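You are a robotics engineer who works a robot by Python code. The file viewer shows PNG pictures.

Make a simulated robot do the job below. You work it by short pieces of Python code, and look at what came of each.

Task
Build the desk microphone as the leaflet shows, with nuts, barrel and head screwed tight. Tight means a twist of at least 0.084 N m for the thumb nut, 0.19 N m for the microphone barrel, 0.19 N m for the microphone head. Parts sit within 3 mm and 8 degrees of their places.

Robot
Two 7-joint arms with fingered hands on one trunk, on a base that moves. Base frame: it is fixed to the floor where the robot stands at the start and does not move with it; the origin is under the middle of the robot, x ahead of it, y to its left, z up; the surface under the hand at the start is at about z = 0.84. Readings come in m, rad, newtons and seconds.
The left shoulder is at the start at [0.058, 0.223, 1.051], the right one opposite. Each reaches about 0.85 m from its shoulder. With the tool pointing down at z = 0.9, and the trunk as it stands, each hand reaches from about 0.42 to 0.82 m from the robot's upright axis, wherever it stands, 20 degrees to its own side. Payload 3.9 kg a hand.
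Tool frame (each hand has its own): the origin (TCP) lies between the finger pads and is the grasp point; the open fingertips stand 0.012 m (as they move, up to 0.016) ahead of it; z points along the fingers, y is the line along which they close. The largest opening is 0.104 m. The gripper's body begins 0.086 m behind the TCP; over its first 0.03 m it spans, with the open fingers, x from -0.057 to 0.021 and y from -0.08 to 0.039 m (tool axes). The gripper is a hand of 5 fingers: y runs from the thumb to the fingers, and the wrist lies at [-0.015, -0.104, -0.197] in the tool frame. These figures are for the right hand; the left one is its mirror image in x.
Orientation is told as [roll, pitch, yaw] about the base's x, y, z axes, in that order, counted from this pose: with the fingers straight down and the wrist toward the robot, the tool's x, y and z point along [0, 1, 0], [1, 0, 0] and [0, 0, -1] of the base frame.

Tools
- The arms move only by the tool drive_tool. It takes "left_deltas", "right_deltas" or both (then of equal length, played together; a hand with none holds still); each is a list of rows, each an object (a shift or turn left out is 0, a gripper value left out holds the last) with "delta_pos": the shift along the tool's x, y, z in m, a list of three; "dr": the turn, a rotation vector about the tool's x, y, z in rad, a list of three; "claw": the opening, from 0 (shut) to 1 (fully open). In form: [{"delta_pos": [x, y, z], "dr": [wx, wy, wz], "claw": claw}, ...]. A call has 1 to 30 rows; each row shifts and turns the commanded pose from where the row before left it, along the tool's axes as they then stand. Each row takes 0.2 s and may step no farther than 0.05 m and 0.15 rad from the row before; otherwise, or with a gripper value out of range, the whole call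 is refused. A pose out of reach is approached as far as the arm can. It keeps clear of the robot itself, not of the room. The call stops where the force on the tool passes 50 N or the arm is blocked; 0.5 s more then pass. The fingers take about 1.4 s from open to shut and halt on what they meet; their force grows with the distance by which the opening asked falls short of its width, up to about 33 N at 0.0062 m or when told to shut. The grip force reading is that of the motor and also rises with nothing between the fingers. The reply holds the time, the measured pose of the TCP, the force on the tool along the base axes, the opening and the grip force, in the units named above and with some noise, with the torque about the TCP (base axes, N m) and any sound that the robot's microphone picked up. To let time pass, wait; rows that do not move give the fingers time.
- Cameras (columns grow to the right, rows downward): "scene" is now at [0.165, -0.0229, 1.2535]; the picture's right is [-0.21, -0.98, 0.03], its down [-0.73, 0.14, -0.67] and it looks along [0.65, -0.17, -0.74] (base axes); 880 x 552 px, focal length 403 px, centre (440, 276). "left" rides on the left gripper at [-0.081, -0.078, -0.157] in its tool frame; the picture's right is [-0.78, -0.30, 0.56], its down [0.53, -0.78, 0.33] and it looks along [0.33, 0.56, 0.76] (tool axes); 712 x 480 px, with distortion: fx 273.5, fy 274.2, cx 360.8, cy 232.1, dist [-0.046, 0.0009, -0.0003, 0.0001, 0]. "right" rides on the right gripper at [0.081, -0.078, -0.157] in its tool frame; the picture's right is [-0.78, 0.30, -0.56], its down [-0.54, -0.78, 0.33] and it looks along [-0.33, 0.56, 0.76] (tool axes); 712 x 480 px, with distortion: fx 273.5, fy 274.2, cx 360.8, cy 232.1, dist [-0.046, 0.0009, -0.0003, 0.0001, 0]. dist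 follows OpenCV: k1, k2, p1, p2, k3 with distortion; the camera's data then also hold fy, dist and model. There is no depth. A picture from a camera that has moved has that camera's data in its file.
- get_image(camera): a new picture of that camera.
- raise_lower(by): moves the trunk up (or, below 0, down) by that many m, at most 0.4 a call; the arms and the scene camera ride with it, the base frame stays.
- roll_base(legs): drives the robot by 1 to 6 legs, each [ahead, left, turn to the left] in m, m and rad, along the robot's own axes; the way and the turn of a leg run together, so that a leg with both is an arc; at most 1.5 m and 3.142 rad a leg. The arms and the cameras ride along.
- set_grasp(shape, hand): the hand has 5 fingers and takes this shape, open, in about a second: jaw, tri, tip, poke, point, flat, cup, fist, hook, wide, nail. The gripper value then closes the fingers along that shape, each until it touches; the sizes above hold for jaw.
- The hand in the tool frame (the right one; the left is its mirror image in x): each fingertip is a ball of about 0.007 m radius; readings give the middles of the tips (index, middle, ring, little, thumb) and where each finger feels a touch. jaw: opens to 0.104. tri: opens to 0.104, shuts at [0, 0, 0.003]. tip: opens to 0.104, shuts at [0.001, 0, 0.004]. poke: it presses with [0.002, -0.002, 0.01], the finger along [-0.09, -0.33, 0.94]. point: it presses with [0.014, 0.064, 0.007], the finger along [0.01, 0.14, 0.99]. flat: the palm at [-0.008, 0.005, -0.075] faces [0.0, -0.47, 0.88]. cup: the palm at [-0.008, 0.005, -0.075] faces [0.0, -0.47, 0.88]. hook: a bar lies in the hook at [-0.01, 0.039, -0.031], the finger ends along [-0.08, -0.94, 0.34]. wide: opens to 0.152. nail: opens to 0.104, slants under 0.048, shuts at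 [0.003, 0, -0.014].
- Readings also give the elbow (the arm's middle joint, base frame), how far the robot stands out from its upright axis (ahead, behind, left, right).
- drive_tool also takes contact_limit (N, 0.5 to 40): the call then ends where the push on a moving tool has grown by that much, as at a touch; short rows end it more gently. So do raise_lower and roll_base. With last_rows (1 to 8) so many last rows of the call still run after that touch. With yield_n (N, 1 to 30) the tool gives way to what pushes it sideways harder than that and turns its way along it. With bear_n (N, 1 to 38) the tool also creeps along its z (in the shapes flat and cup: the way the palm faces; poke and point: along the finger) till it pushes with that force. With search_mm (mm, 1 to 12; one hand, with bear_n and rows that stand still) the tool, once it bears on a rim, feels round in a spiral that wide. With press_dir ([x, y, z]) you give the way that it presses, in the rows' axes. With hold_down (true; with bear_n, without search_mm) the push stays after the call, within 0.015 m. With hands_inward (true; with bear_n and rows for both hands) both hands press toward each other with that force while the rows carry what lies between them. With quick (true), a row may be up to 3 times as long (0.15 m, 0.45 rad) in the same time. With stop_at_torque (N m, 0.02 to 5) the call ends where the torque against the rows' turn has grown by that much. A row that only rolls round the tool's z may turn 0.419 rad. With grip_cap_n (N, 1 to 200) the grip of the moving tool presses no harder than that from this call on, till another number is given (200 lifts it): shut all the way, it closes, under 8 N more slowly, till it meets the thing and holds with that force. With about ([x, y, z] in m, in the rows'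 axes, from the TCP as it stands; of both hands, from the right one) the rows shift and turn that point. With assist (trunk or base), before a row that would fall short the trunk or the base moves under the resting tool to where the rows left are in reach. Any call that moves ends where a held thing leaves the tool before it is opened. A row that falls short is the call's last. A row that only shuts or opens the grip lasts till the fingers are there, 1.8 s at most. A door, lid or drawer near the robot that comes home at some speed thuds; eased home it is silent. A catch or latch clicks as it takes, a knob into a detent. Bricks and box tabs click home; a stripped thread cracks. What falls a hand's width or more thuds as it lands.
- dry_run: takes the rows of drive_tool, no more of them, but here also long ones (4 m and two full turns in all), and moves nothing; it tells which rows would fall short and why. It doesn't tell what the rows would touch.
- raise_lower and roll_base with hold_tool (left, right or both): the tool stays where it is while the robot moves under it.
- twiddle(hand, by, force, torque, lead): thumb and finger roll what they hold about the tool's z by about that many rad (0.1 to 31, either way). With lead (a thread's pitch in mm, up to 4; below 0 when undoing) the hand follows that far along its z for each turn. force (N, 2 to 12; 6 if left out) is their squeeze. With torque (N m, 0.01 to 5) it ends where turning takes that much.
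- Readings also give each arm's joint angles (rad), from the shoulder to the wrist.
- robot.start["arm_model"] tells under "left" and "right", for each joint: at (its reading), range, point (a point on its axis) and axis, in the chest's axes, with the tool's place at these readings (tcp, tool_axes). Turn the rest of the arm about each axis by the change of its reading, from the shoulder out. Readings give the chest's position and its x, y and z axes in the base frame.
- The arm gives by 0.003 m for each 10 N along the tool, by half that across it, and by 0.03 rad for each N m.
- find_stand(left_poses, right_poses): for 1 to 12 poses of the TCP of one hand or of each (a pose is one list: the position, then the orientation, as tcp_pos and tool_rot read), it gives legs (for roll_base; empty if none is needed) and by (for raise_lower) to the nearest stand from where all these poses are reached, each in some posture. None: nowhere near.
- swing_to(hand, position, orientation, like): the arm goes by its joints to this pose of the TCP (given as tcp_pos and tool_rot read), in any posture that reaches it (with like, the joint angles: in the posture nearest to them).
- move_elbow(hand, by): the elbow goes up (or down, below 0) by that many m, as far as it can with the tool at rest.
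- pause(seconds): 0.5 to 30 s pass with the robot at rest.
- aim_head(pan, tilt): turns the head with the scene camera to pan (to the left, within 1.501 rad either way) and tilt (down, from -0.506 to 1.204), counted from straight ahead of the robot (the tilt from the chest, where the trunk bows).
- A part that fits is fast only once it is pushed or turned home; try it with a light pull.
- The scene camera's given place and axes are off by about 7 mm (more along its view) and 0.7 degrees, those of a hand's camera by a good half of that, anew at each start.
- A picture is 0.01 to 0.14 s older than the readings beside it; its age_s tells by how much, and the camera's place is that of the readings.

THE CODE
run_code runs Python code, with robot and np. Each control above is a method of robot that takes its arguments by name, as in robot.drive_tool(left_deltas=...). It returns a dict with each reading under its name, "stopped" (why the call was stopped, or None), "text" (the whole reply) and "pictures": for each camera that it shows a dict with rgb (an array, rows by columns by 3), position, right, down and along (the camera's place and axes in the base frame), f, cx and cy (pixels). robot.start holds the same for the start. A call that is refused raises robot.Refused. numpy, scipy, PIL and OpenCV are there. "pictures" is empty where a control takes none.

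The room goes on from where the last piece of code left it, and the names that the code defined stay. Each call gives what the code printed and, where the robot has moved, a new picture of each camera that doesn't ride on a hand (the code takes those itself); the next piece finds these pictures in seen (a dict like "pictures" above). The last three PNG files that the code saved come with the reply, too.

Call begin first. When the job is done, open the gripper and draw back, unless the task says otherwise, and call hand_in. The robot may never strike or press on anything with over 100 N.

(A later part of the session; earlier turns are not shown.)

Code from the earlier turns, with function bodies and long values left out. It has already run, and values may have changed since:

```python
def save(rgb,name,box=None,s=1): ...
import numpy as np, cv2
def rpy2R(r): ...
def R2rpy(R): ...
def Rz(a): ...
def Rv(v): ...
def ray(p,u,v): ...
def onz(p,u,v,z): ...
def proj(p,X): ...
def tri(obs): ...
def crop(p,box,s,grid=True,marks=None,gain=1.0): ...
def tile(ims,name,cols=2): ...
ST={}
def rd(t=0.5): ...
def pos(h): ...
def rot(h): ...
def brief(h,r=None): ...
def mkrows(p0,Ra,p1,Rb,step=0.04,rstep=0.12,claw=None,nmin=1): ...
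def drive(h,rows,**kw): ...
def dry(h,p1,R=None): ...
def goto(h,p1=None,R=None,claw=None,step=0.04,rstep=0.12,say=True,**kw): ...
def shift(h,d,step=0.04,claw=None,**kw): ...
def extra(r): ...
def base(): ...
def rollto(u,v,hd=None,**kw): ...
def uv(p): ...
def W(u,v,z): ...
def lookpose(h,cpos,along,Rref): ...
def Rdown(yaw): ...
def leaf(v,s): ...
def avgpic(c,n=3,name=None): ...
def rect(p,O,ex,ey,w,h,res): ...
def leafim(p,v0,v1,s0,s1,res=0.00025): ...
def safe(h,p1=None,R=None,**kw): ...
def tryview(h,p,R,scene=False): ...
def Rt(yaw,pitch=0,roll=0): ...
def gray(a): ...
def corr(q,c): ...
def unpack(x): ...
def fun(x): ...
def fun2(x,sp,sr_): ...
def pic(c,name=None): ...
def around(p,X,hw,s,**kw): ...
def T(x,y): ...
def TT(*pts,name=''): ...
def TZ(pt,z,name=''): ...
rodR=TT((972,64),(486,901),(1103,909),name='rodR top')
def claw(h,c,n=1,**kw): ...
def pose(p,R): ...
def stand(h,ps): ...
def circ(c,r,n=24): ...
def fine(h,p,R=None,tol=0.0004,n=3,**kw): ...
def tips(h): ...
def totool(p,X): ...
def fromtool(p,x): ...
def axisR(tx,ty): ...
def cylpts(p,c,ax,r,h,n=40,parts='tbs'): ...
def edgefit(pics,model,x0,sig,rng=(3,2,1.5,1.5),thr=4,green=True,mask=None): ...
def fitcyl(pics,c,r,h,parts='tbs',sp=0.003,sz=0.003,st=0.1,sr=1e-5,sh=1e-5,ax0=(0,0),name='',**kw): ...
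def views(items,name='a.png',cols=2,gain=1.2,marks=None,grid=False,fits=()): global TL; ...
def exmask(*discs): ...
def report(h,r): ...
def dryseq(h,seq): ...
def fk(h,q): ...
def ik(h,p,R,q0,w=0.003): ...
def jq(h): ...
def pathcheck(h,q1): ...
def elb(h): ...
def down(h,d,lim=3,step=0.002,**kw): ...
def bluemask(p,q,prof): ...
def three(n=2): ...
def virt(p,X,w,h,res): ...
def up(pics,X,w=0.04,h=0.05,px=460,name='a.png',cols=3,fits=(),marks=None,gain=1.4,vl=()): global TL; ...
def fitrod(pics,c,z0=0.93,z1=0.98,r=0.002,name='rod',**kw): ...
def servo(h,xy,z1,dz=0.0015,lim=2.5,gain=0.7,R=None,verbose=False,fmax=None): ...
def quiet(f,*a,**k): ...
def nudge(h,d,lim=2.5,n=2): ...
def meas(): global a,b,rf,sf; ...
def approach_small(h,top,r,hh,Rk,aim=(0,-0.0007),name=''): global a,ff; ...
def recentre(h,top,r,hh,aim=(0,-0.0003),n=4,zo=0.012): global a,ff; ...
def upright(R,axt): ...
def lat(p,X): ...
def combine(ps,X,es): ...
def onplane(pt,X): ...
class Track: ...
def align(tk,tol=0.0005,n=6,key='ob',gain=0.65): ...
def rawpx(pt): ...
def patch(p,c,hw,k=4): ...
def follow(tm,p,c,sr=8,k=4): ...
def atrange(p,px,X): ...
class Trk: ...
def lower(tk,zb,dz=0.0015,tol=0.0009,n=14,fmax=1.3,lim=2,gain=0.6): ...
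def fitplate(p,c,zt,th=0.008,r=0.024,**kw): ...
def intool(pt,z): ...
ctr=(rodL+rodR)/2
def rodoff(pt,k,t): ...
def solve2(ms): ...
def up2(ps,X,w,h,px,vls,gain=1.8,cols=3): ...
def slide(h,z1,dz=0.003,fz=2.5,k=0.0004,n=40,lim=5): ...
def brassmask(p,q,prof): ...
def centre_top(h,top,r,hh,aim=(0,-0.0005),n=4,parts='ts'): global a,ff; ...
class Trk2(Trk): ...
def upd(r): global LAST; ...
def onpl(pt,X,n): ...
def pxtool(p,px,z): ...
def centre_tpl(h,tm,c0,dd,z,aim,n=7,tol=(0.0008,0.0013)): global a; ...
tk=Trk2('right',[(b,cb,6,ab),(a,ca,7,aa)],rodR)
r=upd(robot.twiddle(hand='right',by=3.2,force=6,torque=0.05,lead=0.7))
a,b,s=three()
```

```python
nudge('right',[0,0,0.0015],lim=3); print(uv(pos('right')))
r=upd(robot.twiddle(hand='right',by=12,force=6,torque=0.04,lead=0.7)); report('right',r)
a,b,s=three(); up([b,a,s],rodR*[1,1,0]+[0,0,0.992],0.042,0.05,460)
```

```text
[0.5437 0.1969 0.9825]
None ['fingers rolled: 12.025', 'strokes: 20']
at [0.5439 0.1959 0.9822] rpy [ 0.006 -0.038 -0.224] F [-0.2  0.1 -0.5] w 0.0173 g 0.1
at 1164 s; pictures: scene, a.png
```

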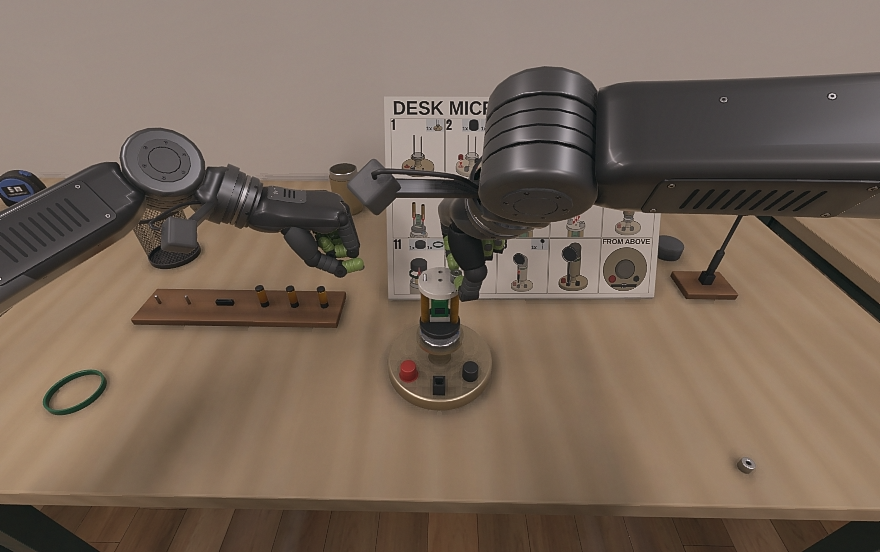

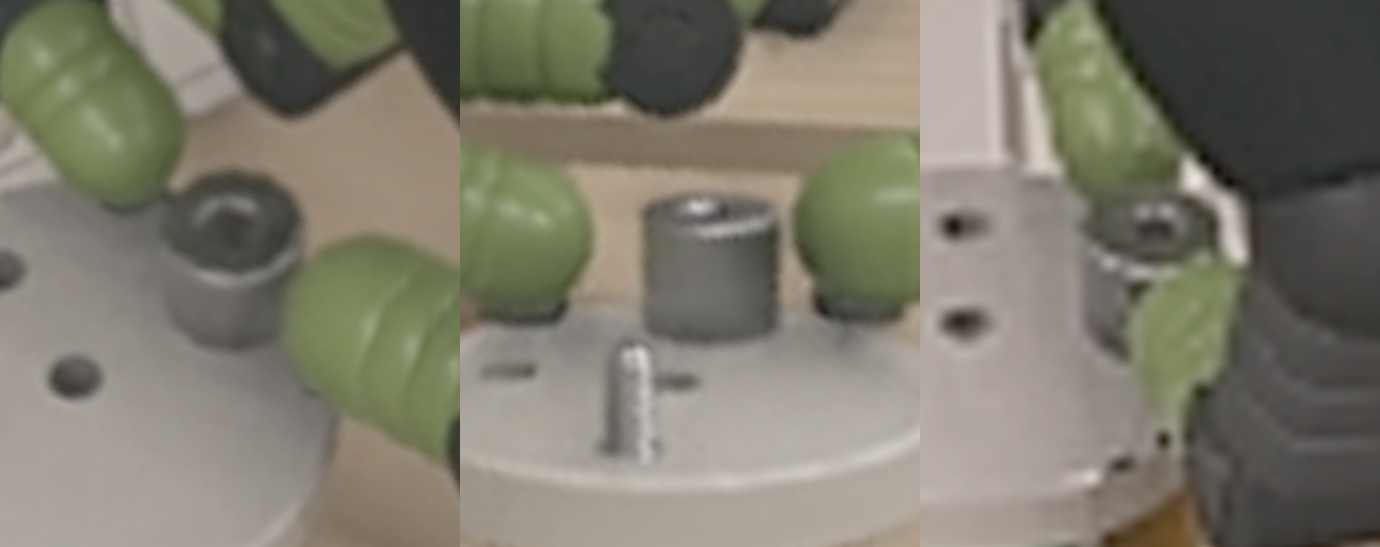

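```python
r=upd(robot.twiddle(hand='right',by=6,force=6,torque=0.04,lead=0.7)); report('right',r)
a,b,s=three(); up([b,a,s],rodR*[1,1,0]+[0,0,0.992],0.042,0.05,460)
```

```text
the twist at the wrist rose to the torque asked for ['fingers rolled: 5.48', 'strokes: 10']
at [0.5438 0.1923 0.9814] rpy [ 0.007 -0.041 -0.211] F [ 0.2  0.3 -0.6] w 0.0304 g 0.1
at 1199 s; pictures: scene, a.png
```

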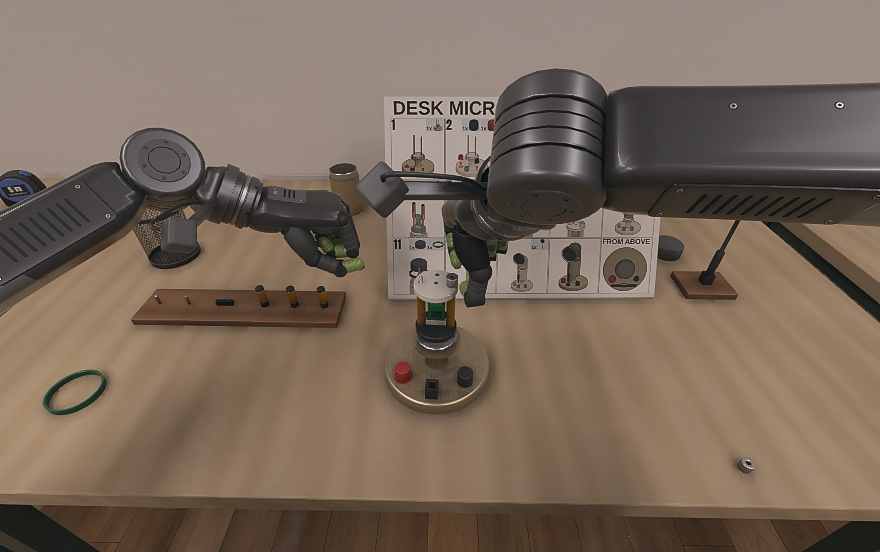

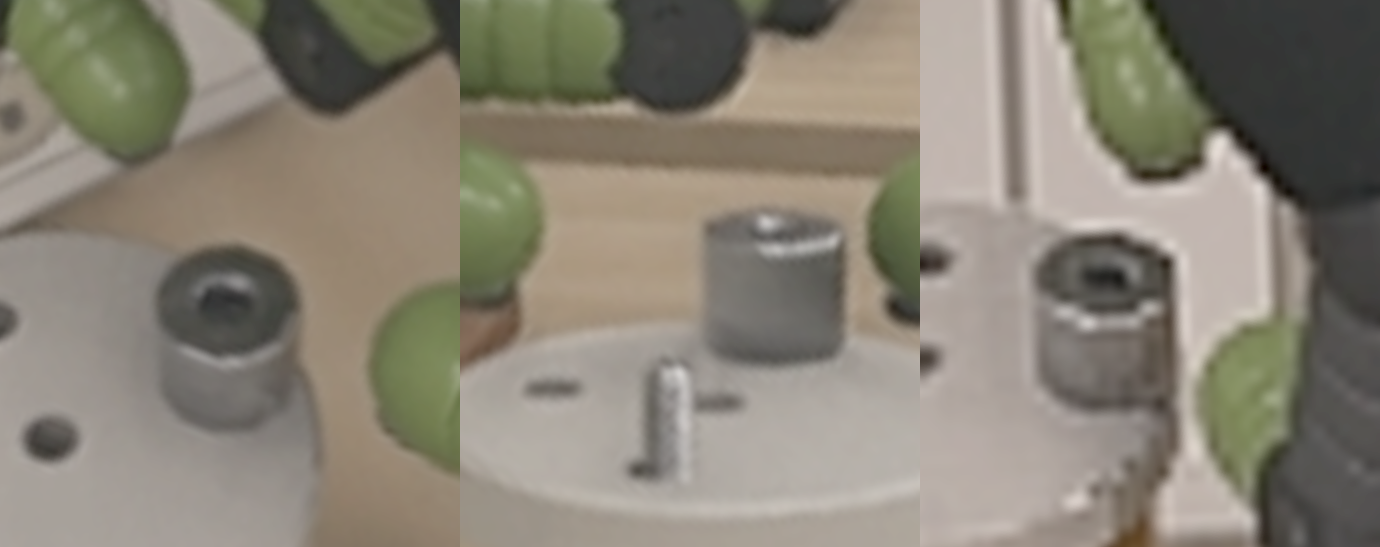

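```python
shift('right',[0,0,0.03],step=0.01)
a,b,s=three()
views([(s,W(0.54,0.22,0.91),(70,85),5),(a,W(0.54,0.22,0.92),(140,170),2.5)],marks=np.r_[circ(W(0.543,0.217,0.8595),0.068),[W(0.513,0.255,0.877),W(0.512,0.1795,0.877)]])
print(ctr,uv(ctr))
```

```text
[ 0.5837 -0.0221  0.9939] [0.5424 0.2168 0.9939]
at 1200 s; pictures: scene, a.png
```

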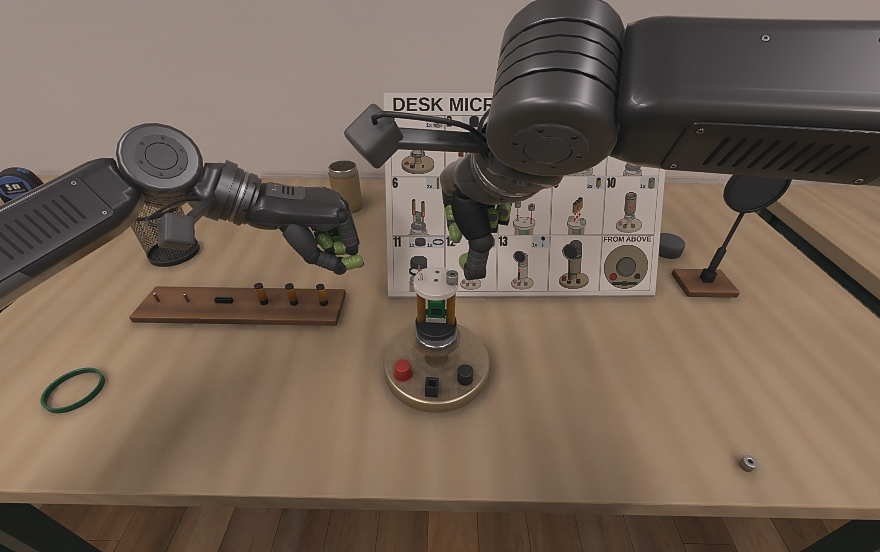

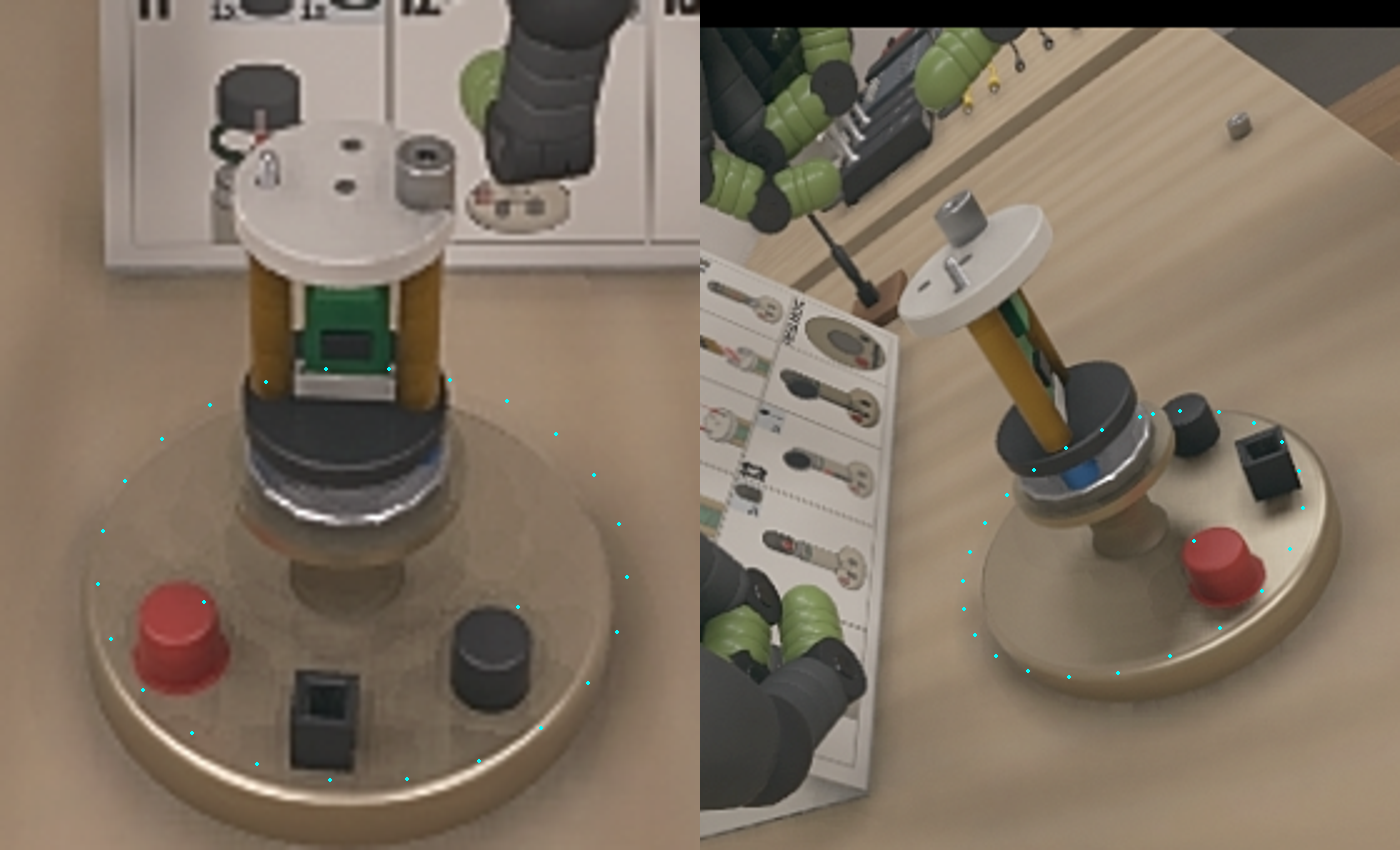

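```python
kr=TT((178,607),(1215,548),name='red'); kb=TT((491,637),(1188,410),name='black')
nt=TT((425,156),(953,203),name='nut top'); rl=TT((268,160),(950,262),name='rodL tip'); sk=TT((325,692),(1260,443),name='sock')
ch=TT((345,186),(945,260),name='(centre hole approx)')
```

```text
red [0.5087 0.2616 0.8786] [0.0013, 0.0013]
black [0.5007 0.1871 0.878 ] [0.0013, 0.0013]
nut top [0.5333 0.2044 0.9983] [0.0002, 0.0002]
rodL tip [0.5364 0.2377 0.9948] [0.0, 0.0]
sock [0.484  0.2256 0.8804] [0.0005, 0.0005]
(centre hole approx) [0.5392 0.221  0.9886] [0.0024, 0.0024]
at 1200 s; pictures: none, as the robot has not moved
```

```python
ctr=W(0.5349,0.2211,0.9939); rodR=W(0.5333,0.2044,0.995); rodL=W(0.5364,0.2377,0.995)
upd(robot.set_grasp(shape='poke',hand='left')); print(ST['left_fingertips'])
RH=Rt(-1.3,-0.55); pk=np.array([-0.002,-0.002,0.003])
HP=W(0.552,0.269,0.8595+0.007)-RH@pk
print(dryseq('left',[(HP+W(0.0,0.04,0.04),RH),(HP+[0,0,0.012],RH),(HP,RH)]))
for t_ in ST['left_fingertips']: print(uv(HP+RH@np.array(t_)))
```

```text
[[-0.0024, 0.0033, 0.0034], [0.009, -0.0031, -0.0448], [0.0254, -0.0064, -0.0502], [0.0387, -0.0082, -0.0572], [-0.0115, 0.0005, -0.0375]]
every row is in reach
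[0.5529 0.2643 0.8689]
[0.5557 0.2969 0.9067]
[0.57   0.3067 0.9096]
[0.5814 0.3153 0.9146]
[0.5378 0.2848 0.9023]
at 1202 s; pictures: scene
```

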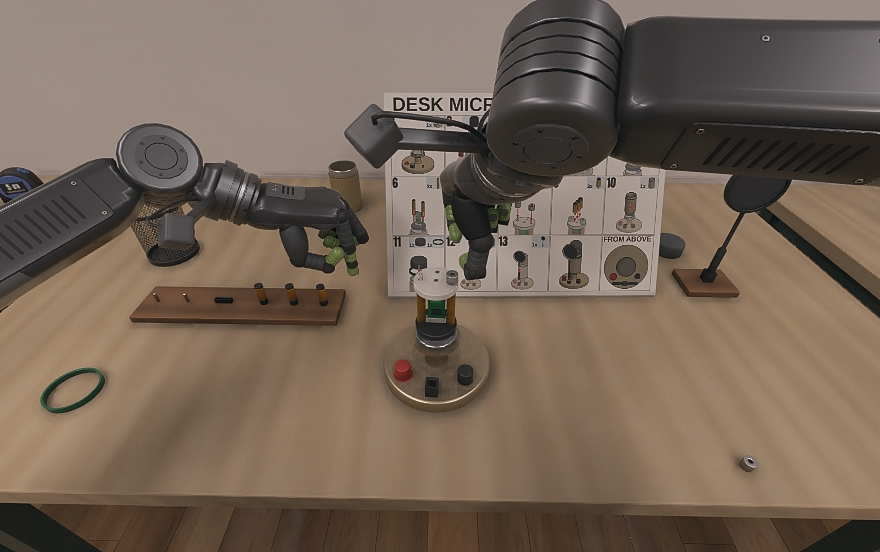

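```python
pk=np.array([-0.0024,0.0033,0.0034])
HP=W(0.552,0.270,0.8595+0.007)-RH@pk
safe('left',HP+W(0.0,0.04,0.05),RH)
goto('left',HP+[0,0,0.012],RH,step=0.015,contact_limit=4)
a,b,s=three()
views([(s,W(0.54,0.26,0.91),(110,85),3.2),(a,W(0.54,0.22,0.92),(170,170),2)])
```

```text
L t=1203 p [0.6335 0.0618 0.9196] rpy [ 0.001 -0.552 -1.714] F [0.2, -0.3, -0.2] T [0.02, -0.03, -0.01] w 0.0001 g 0.0 | stop: None
L t=1206 p [0.6186 0.0269 0.8785] rpy [-0.002 -0.552 -1.721] F [0.4, 0.2, 0.1] T [0.0, 0.01, -0.01] w 0.0001 g 0.2 | stop: None
at 1206 s; pictures: scene, a.png
```

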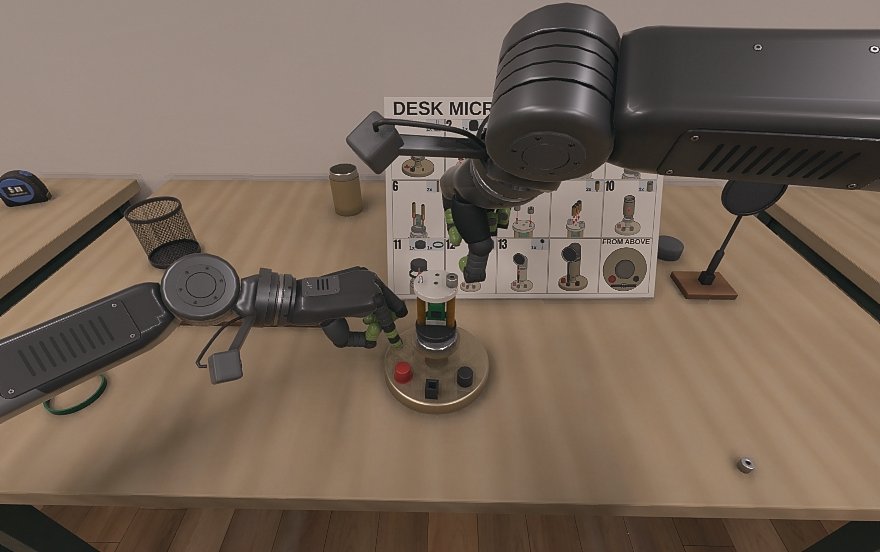

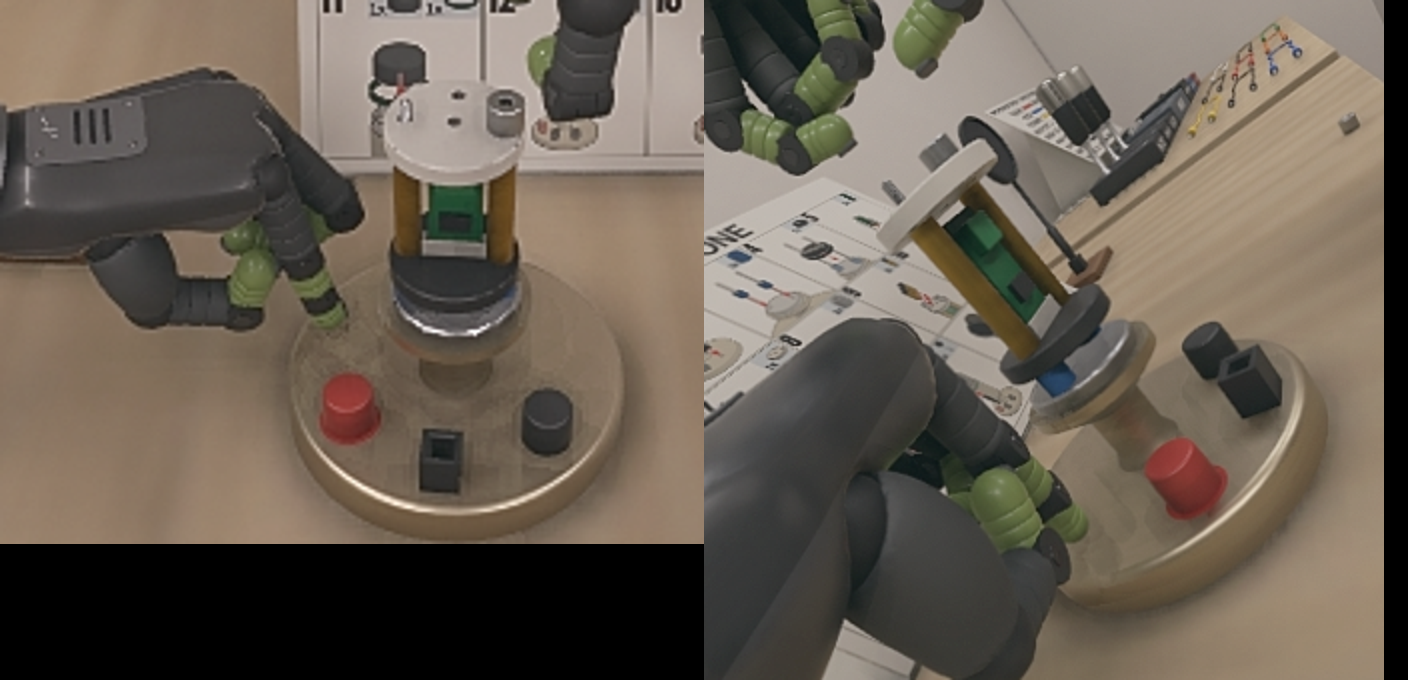

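```python
def hold(h,n=18):
    r=down(h,0.02,lim=2,step=0.002); 
    print('touch',uv(pos(h)))
    r=drive(h,[{}]*8,bear_n=n,hold_down=True,press_dir=[float(x) for x in rot(h).T@np.array([0,0,-1.])]); report(h,r)
shift('left',W(0,-0.003,0))
hold('left',18)
a,b,s=three()
views([(s,W(0.54,0.26,0.91),(110,85),3.2),(a,W(0.54,0.22,0.92),(170,170),2)])
```

```text
down: [0.5523 0.2726 0.8682] F [-0.2  0.3  1.6] w 0.0001 stop: stopped in row 7 (left hand): the force on the tool changed  []
touch [0.5523 0.2726 0.8682]
None ['left_still pressing with: 18']
at [0.5524 0.2731 0.8662] rpy [ 0.004 -0.565 -1.723] F [-1.   0.9 18.3] w 0.0001 g 0.1
at 1211 s; pictures: scene, a.png
```

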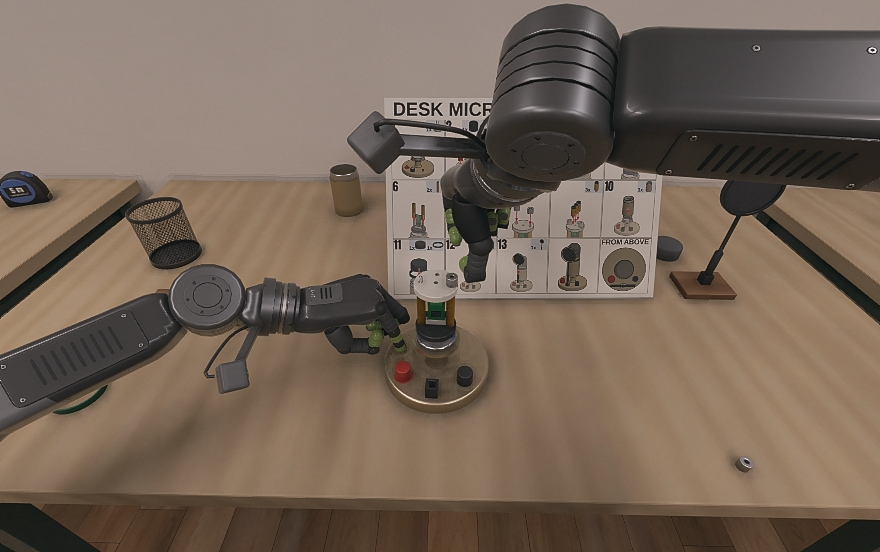

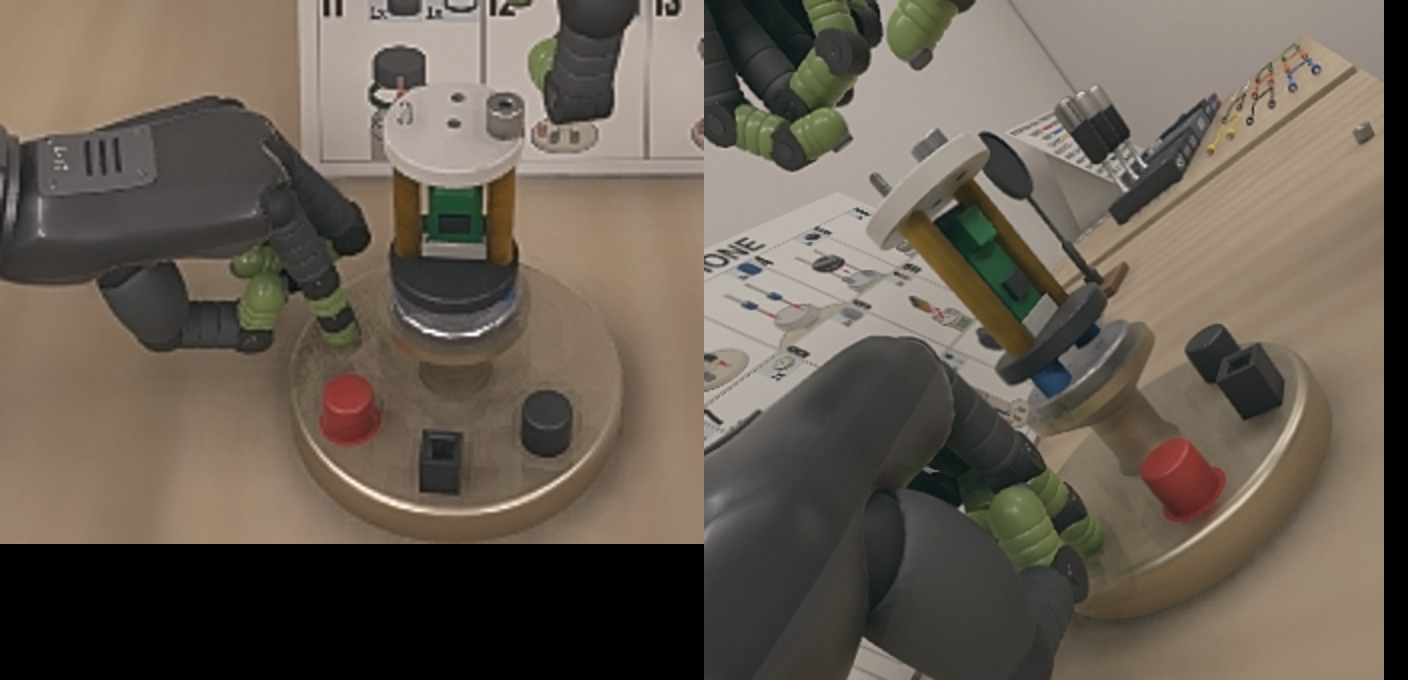

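```python
Rk=Rt(0.2,-0.04)
claw('right',0.25)
goto('right',W(0.535,0.2006,1.0),Rk,step=0.01)
goto('right',W(0.535,0.2006,0.9855),Rk,step=0.003,contact_limit=2)
a,b,s=three(); up([b,a,s],rodR*[1,1,0]+[0,0,0.992],0.05,0.05,460)
print(ST['right_fingertips'])
```

```text
R t=1213 p [ 0.5711 -0.0348  1.0017] rpy [-0.002 -0.039 -0.221] F [-0.3, -0.1, 0.4] T [0.01, -0.01, 0.0] w 0.0257 g 0.0 | stop: None
R t=1216 p [ 0.5696 -0.0342  0.9852] rpy [-0.002 -0.039 -0.221] F [-0.1, 0.1, -0.3] T [0.0, -0.03, -0.02] w 0.0257 g 0.3 | stop: None
[[0.0026, 0.0197, -0.0135], [-0.0093, -0.0038, -0.0487], [-0.0251, -0.0071, -0.0548], [-0.0357, -0.0079, -0.0613], [0.0019, -0.0216, -0.0157]]
at 1216 s; pictures: scene, a.png
```

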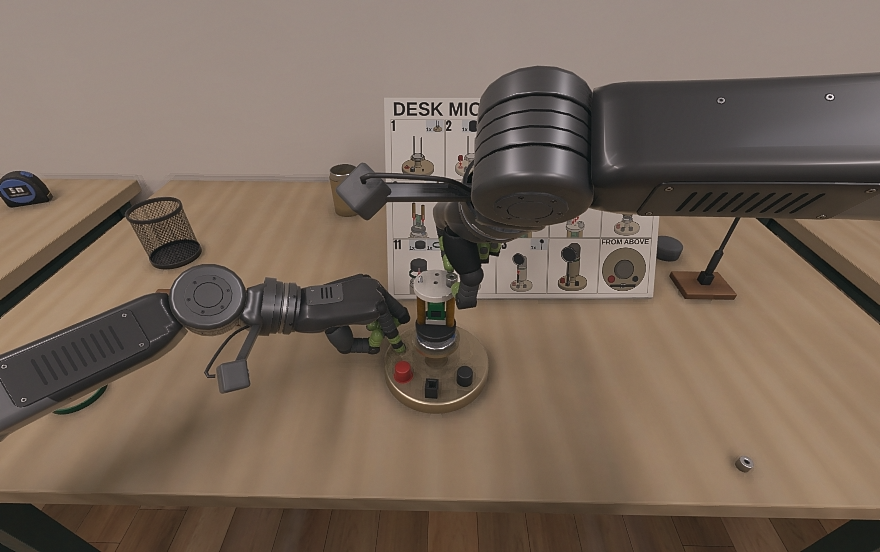

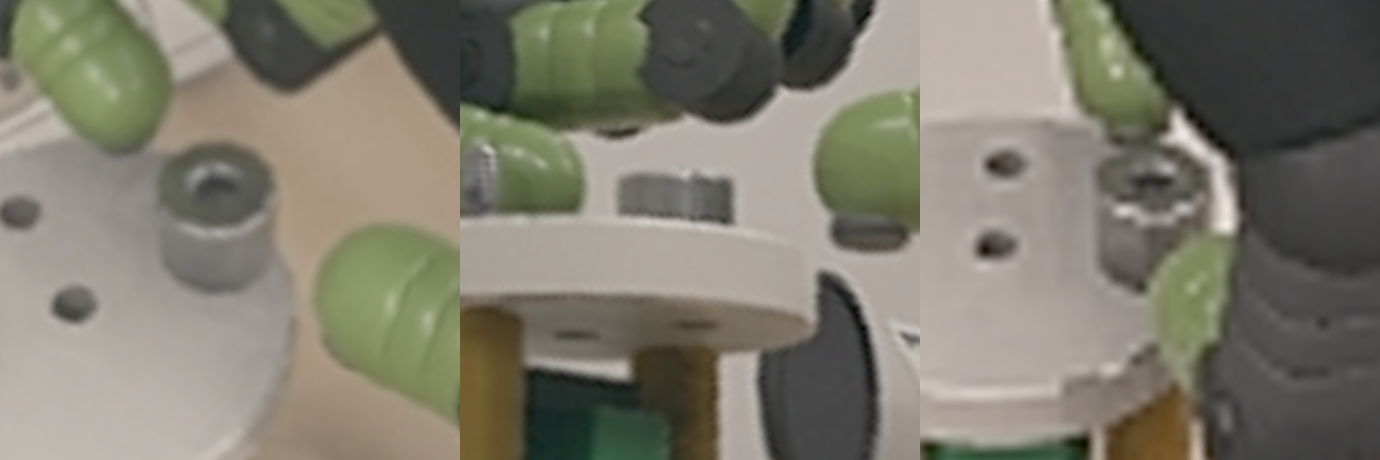

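```python
X=TT((214,184),(677,176),name='nut top'); print(totool(b,X))
print(intool((214,184),-0.0125), intool((214,184),-0.0115))
X=TT((214,184),(1152,178),name='nut top'); print(totool(b,X))
print(pxtool(tk.P[0],tk.c[0]['c'],-0.0165))
```

```text
nut top [0.5351 0.205  0.9982] [0.0004, 0.0004]
[ 0.0048  0.0021 -0.013 ]
[ 0.0046  0.0027 -0.0125] [ 0.004   0.0033 -0.0115]
nut top [0.5368 0.2042 0.9964] [0.0001, 0.0001]
[ 0.0036  0.0036 -0.0111]
[ 0.0028 -0.002  -0.0165]
at 1216 s; pictures: none, as the robot has not moved
```

```python
def wrench(h,n=6):
    F=[];Tq=[]
    for i in range(n):
        rd(0.5); F.append(ST[h+'_mean force']); Tq.append(ST[h+'_ft_torque'])
    return np.mean(F,0),np.mean(Tq,0),np.std(Tq,0)
nudge('right',rot('right')@np.array([0.0013,0.0038,0.002]),lim=2)
F0,T0,sd=wrench('right'); print('free',F0.round(2),T0.round(3),sd.round(3))
claw('right',0,grip_cap_n=6); rd(); brief('right'); print(ST['right_mean force'],ST['right_fingertips'],ST['right_touch'],ST['left_mean force'])
a,b,s=three(); up([b,a,s],rodR*[1,1,0]+[0,0,0.992],0.05,0.05,460)
```

```text
free [-0.03 -0.07 -0.02] [0.008 0.013 0.01 ] [0.004 0.012 0.022]
R t=1222 p [ 0.5736 -0.0357  0.9824] rpy [-0.002 -0.039 -0.221] F [-1.6, -0.9, 0.6] T [-0.02, -0.06, -0.03] w 0.0065 g 5.9 | stop: None
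[-0.83, -0.07, 0.14] [[0.0044, 0.0097, -0.0132], [-0.0086, -0.0041, -0.0566], [-0.0256, -0.0072, -0.064], [-0.0351, -0.0078, -0.07], [0.0031, -0.0142, -0.0146]] [[0.0039, 0.0035, -0.0123], None, None, None, [0.0034, -0.0081, -0.0157]] [0.8, -0.31, 18.16]
at 1222 s; pictures: scene, a.png
```

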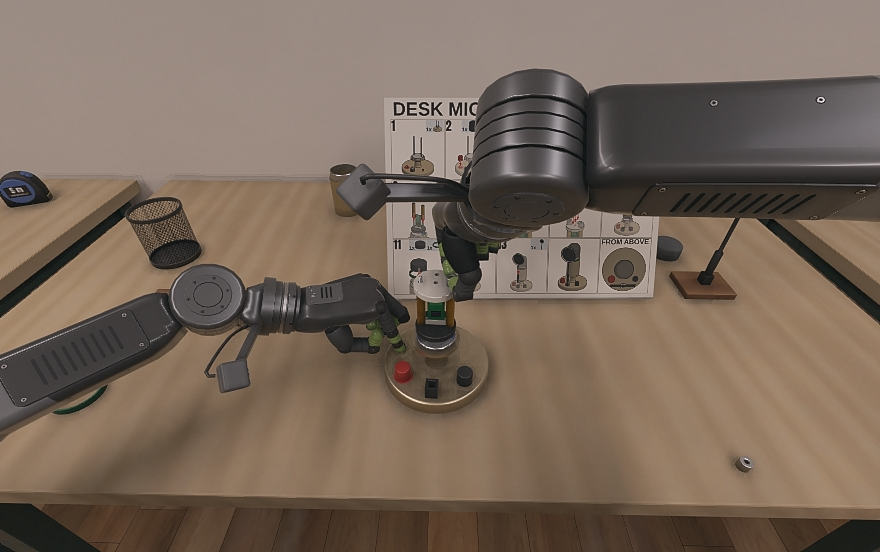

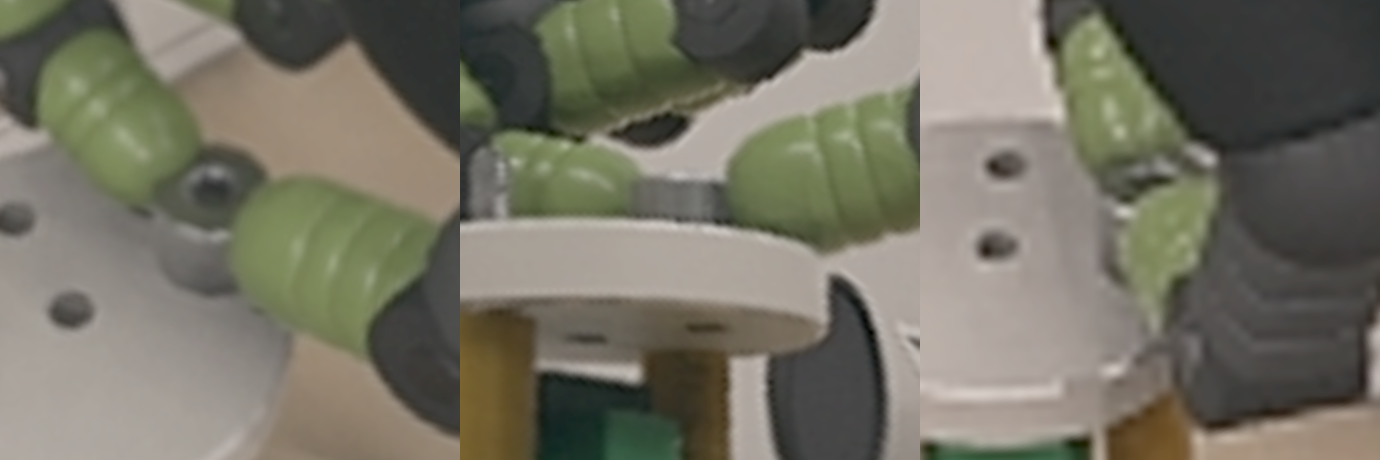

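```python
claw('right',0.15)
nudge('right',rot('right')@np.array([0.0,-0.0007,0.0]),lim=2)
for i in range(5):
    st=nudge('right',[0,0,-0.0008],lim=1.2); rd(); print(uv(pos('right')),ST['right_mean force'],ST['right_touch'])
    if st or ST['right_mean force'][2]>0.6: break
claw('right',0,grip_cap_n=16); rd(); brief('right'); print(ST['right_mean force'],ST['right_fingertips'],ST['right_touch'],ST['left_mean force'])
a,b,s=three(); up([b,a,s],rodR*[1,1,0]+[0,0,0.992],0.05,0.05,460)
```

```text
[0.5366 0.2029 0.983 ] [-0.07, -0.18, 0.0] [[0.0039, 0.0035, -0.0123], None, None, None, [0.0034, -0.0081, -0.0157]]
[0.5365 0.203  0.983 ] [0.12, -0.08, 0.01] [[0.0039, 0.0035, -0.0123], None, None, None, [0.0034, -0.0081, -0.0157]]
[0.5362 0.2032 0.98  ] [-0.03, 0.02, 1.02] [[0.0039, 0.0035, -0.0123], None, None, None, [0.0034, -0.0081, -0.0157]]
R t=1232 p [ 0.5753 -0.0326  0.9825] rpy [-0.001 -0.044 -0.22 ] F [2.1, -0.1, 3.3] T [0.05, 0.01, 0.01] w 0.0083 g 3.1 | stop: None
[0.87, -0.08, 2.68] [[0.0042, 0.0101, -0.0116], [-0.0085, -0.005, -0.0494], [-0.0253, -0.0069, -0.0552], [-0.0374, -0.0087, -0.0631], [0.0024, -0.0159, -0.0147]] [[0.0039, 0.0035, -0.0123], None, None, None, [0.0034, -0.0081, -0.0157]] [-1.36, 5.05, 18.66]
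at 1232 s; pictures: scene, a.png
```

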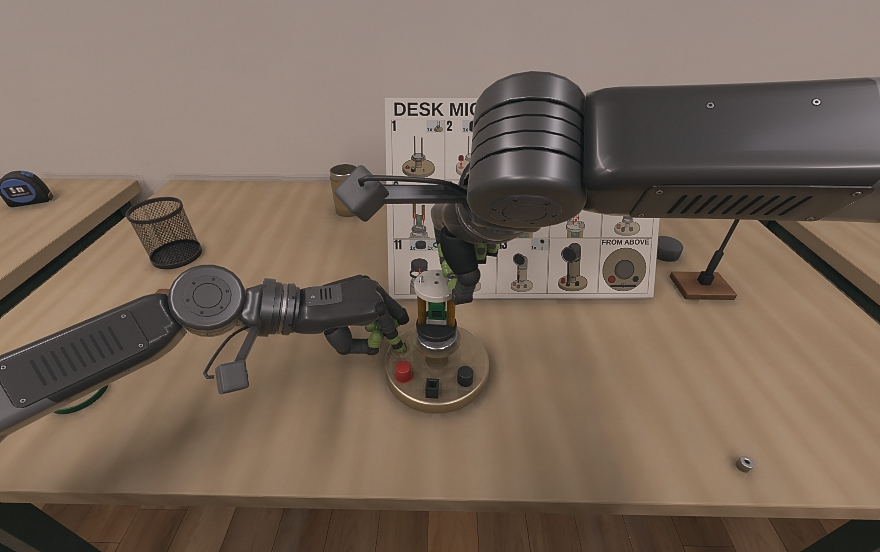

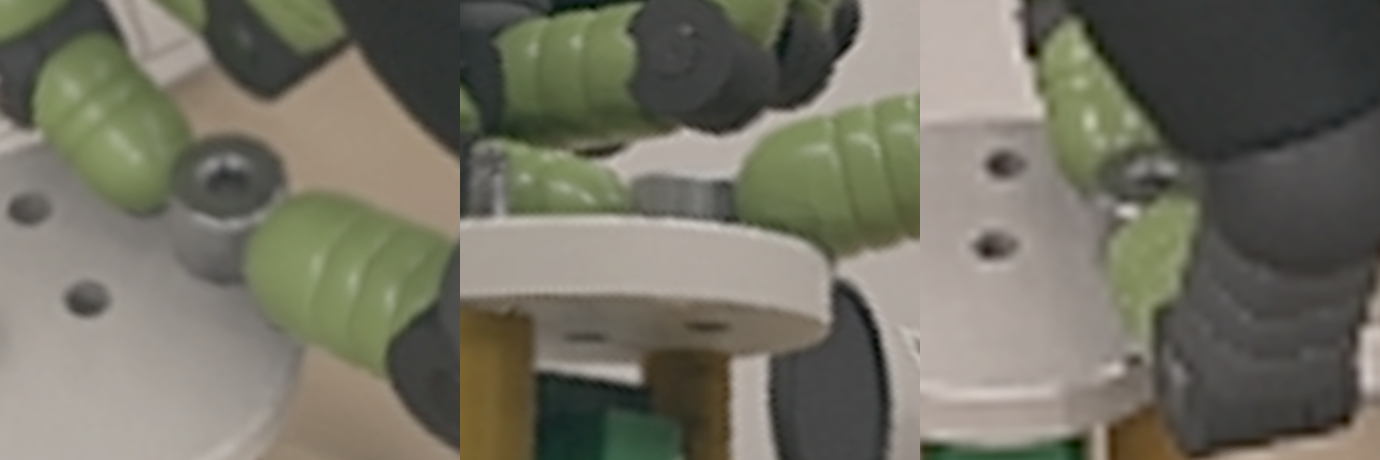

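```python
def upd(r):
    for k in [k for k in ST if k.endswith('_touch') or k.endswith('mean force')]: 
        if k.endswith('_touch'): ST[k]=None
    ST.update({k:v for k,v in r.items() if k not in('pictures',)})
    if r.get('stopped') and 'left the tool' in r['stopped']: raise RuntimeError(r['stopped'])
    return r
r=rd(1.0); print(r['text'])
```

```text
time: 1233.2
left_tcp_pos: [0.6156, 0.026, 0.8643]
left_tool_rot: [0.005, -0.562, -1.723]
left_contact_force: [-1.3, 4.5, 17.3]
left_mean force: [-1.63, 4.52, 17.86]
left_still pressing with: 18
left_ft_torque: [-0.08, 0.07, -0.03]
left_grip_width: 0.0001
left_finger_force: 0.0
left_shape: poke
left_fingertips: [[-0.0023, 0.0029, 0.0037], [0.0089, -0.0046, -0.0473], [0.0242, -0.0077, -0.0552], [0.0367, -0.008, -0.0626], [-0.0062, -0.003, -0.041]]
left_touch: [[-0.0017, 0.0017, 0.0077], -, -, -, -]
left_joint angles: [1.381, 0.866, -1.297, 1.752, 2.161, -0.599, -0.902]
left_elbow: [0.548, 0.4967, 0.9712]
right_tcp_pos: [0.572, -0.0326, 0.9827]
right_tool_rot: [0.001, -0.044, -0.22]
right_contact_force: [-0.3, 0.1, 4.5]
right_mean force: [0.86, -0.36, 4.51]
right_ft_torque: [0.03, -0.04, -0.04]
right_grip_width: 0.0054
right_finger_force: 0.2
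right_shape: nail
right_fingertips: [[0.0037, 0.0105, -0.0111], [-0.0077, -0.0041, -0.0481], [-0.0253, -0.0069, -0.0552], [-0.0374, -0.0087, -0.0631], [0.0027, -0.0142, -0.0131]]
right_joint angles: [2.257, 0.442, -1.747, 1.887, 1.36, -1.264, 1.326]
right_elbow: [0.2731, -0.2631, 1.1931]
trunk travel left (down, up): [-0.171, 0.22]
robot x, y, heading: [0.1132, 0.1869, -0.414]
stands out: [0.577, 0.426, 0.535, 0.408]
chest position: [0.1327, 0.1767, 1.0533]
chest axes: [[0.9029, -0.3943, -0.1714], [0.4, 0.9165, -0.0011], [0.1575, -0.0675, 0.9852]]
head pan, tilt: [-0.002, 0.497]
at 1233 s; pictures: scene
```

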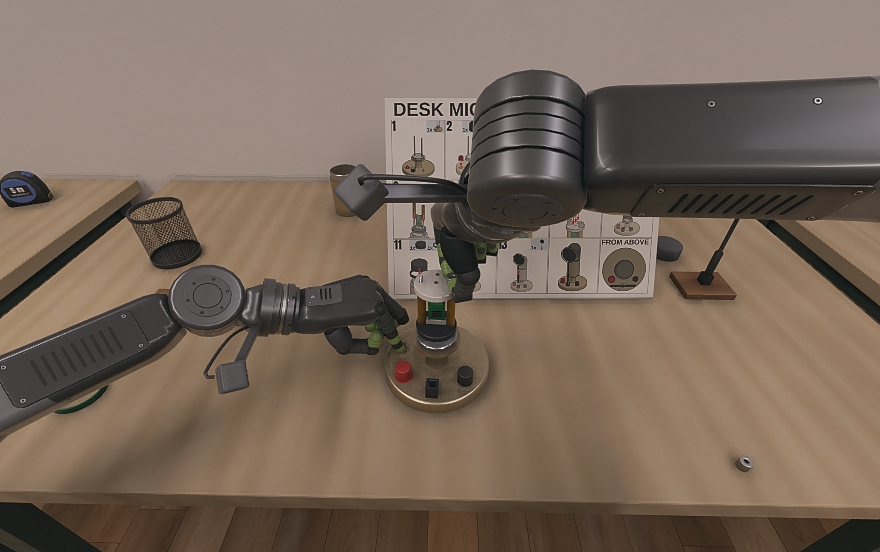

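```python
claw('right',0.2)
nudge('right',np.array([0,0,0.002]),lim=8); rd(); print(uv(pos('right')),ST['right_mean force'],ST['left_mean force'],ST['right_fingertips'])
a,b,s=three(); up([b,a,s],rodR*[1,1,0]+[0,0,0.992],0.05,0.05,460)
```

```text
[0.5356 0.2019 0.9816] [-0.43, -0.41, -0.24] [-1.59, 4.69, 18.07] [[0.0018, 0.018, -0.0129], [-0.0082, -0.0044, -0.046], [-0.0252, -0.0068, -0.0559], [-0.0362, -0.008, -0.062], [0.003, -0.0185, -0.0145]]
at 1237 s; pictures: scene, a.png
```

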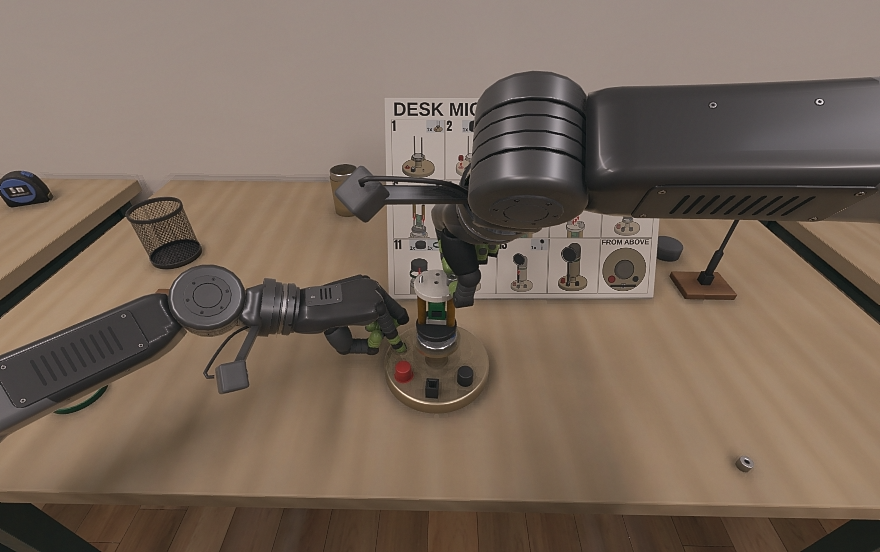

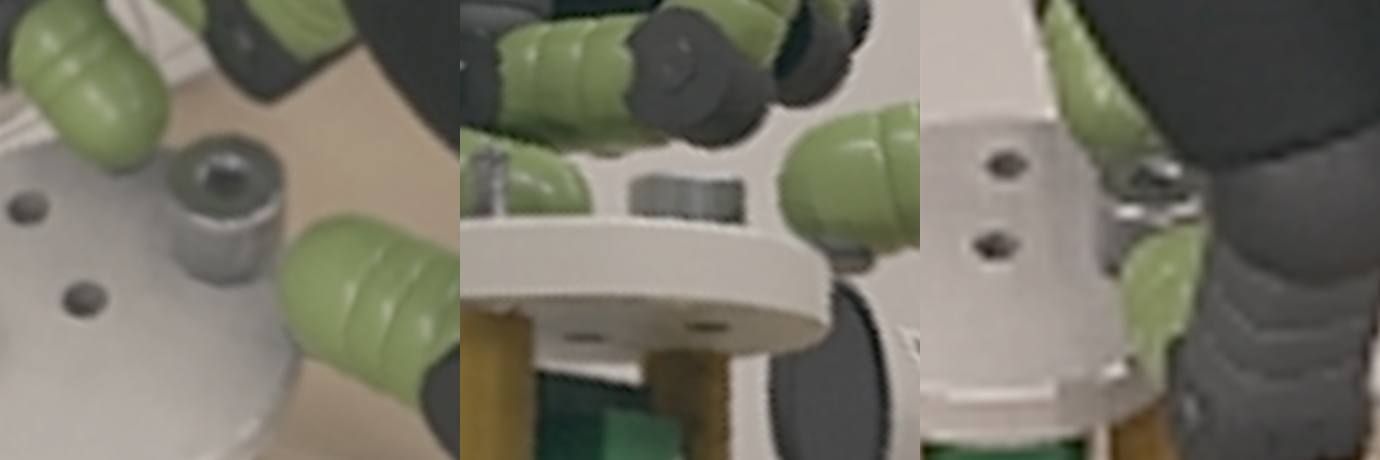

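```python
print(intool((223,176),-0.016))
claw('right',0,grip_cap_n=6); rd(); brief('right'); print(ST['right_mean force'],ST['right_fingertips'][::4],ST['right_touch'])
r=drive('right',[{'claw':0}]*4,grip_cap_n=16); rd(); brief('right'); print(ST['right_mean force'],ST['right_fingertips'][::4],ST['right_touch'])
a,b,s=three(); up([b,a,s],rodR*[1,1,0]+[0,0,0.992],0.05,0.05,460)
```

```text
[ 0.0013  0.0016 -0.016 ]
R t=1239 p [ 0.5734 -0.0321  0.9821] rpy [-0.002 -0.04  -0.22 ] F [2.2, -0.9, 0.2] T [-0.04, -0.01, -0.02] w 0.0069 g 6.0 | stop: None
[1.97, -0.9, 0.53] [[0.0025, 0.0096, -0.0124], [0.003, -0.0131, -0.0164]] [[0.0024, 0.0052, -0.0107], None, None, None, [0.002, -0.007, -0.0155]]
R t=1240 p [ 0.5719 -0.0314  0.9829] rpy [-0.002 -0.04  -0.215] F [3.7, 3.0, 0.4] T [-0.01, 0.04, 0.07] w 0.0063 g 15.6 | stop: None
[3.15, 2.52, 1.0] [[0.0025, 0.0096, -0.0124], [0.0004, -0.0133, -0.0147]] [[-0.0008, 0.0045, -0.009], None, None, None, [-0.0012, -0.0075, -0.0112]]
at 1240 s; pictures: scene, a.png
```

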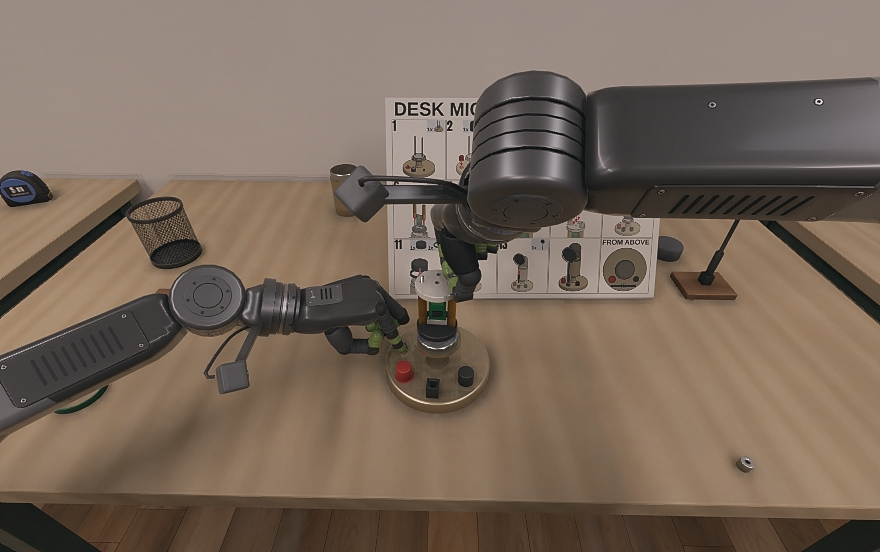

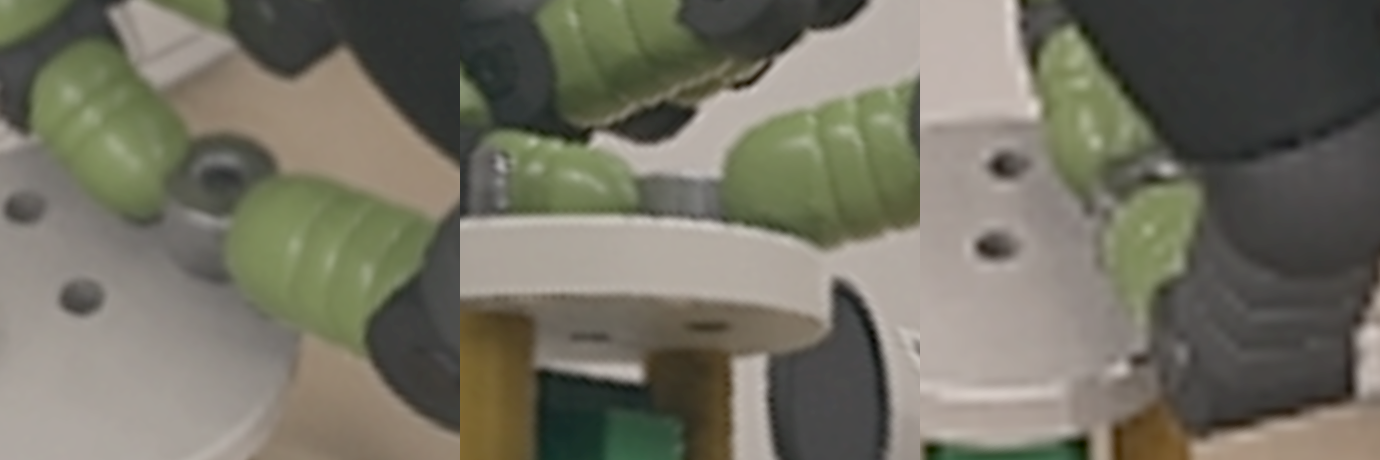

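```python
claw('right',0.2)
fine('right',np.array([0.5737,-0.0350,0.9818]),Rk); brief('right')
claw('right',0,grip_cap_n=6); rd(); brief('right'); print(ST['right_mean force'],ST['right_fingertips'][::4],ST['right_touch'])
a,b,s=three(); up([b,a,s],rodR*[1,1,0]+[0,0,0.992],0.05,0.05,460)
```

```text
R t=1245 p [ 0.574  -0.0352  0.9817] rpy [-0.002 -0.037 -0.217] F [0.5, 0.0, 0.6] T [-0.01, 0.0, -0.02] w 0.0219 g 0.1 | stop: None
R t=1245 p [ 0.574  -0.0352  0.9817] rpy [-0.002 -0.037 -0.217] F [0.5, 0.0, 0.6] T [-0.01, 0.0, -0.02] w 0.0219 g 0.1 | stop: None
R t=1247 p [ 0.5726 -0.0339  0.9826] rpy [-0.001 -0.038 -0.218] F [-2.9, 1.4, 4.9] T [0.0, -0.01, 0.01] w 0.0072 g 0.1 | stop: None
[-1.5, 0.04, 2.78] [[0.0039, 0.0098, -0.0122], [0.002, -0.0143, -0.0149]] None
at 1247 s; pictures: scene, a.png
```

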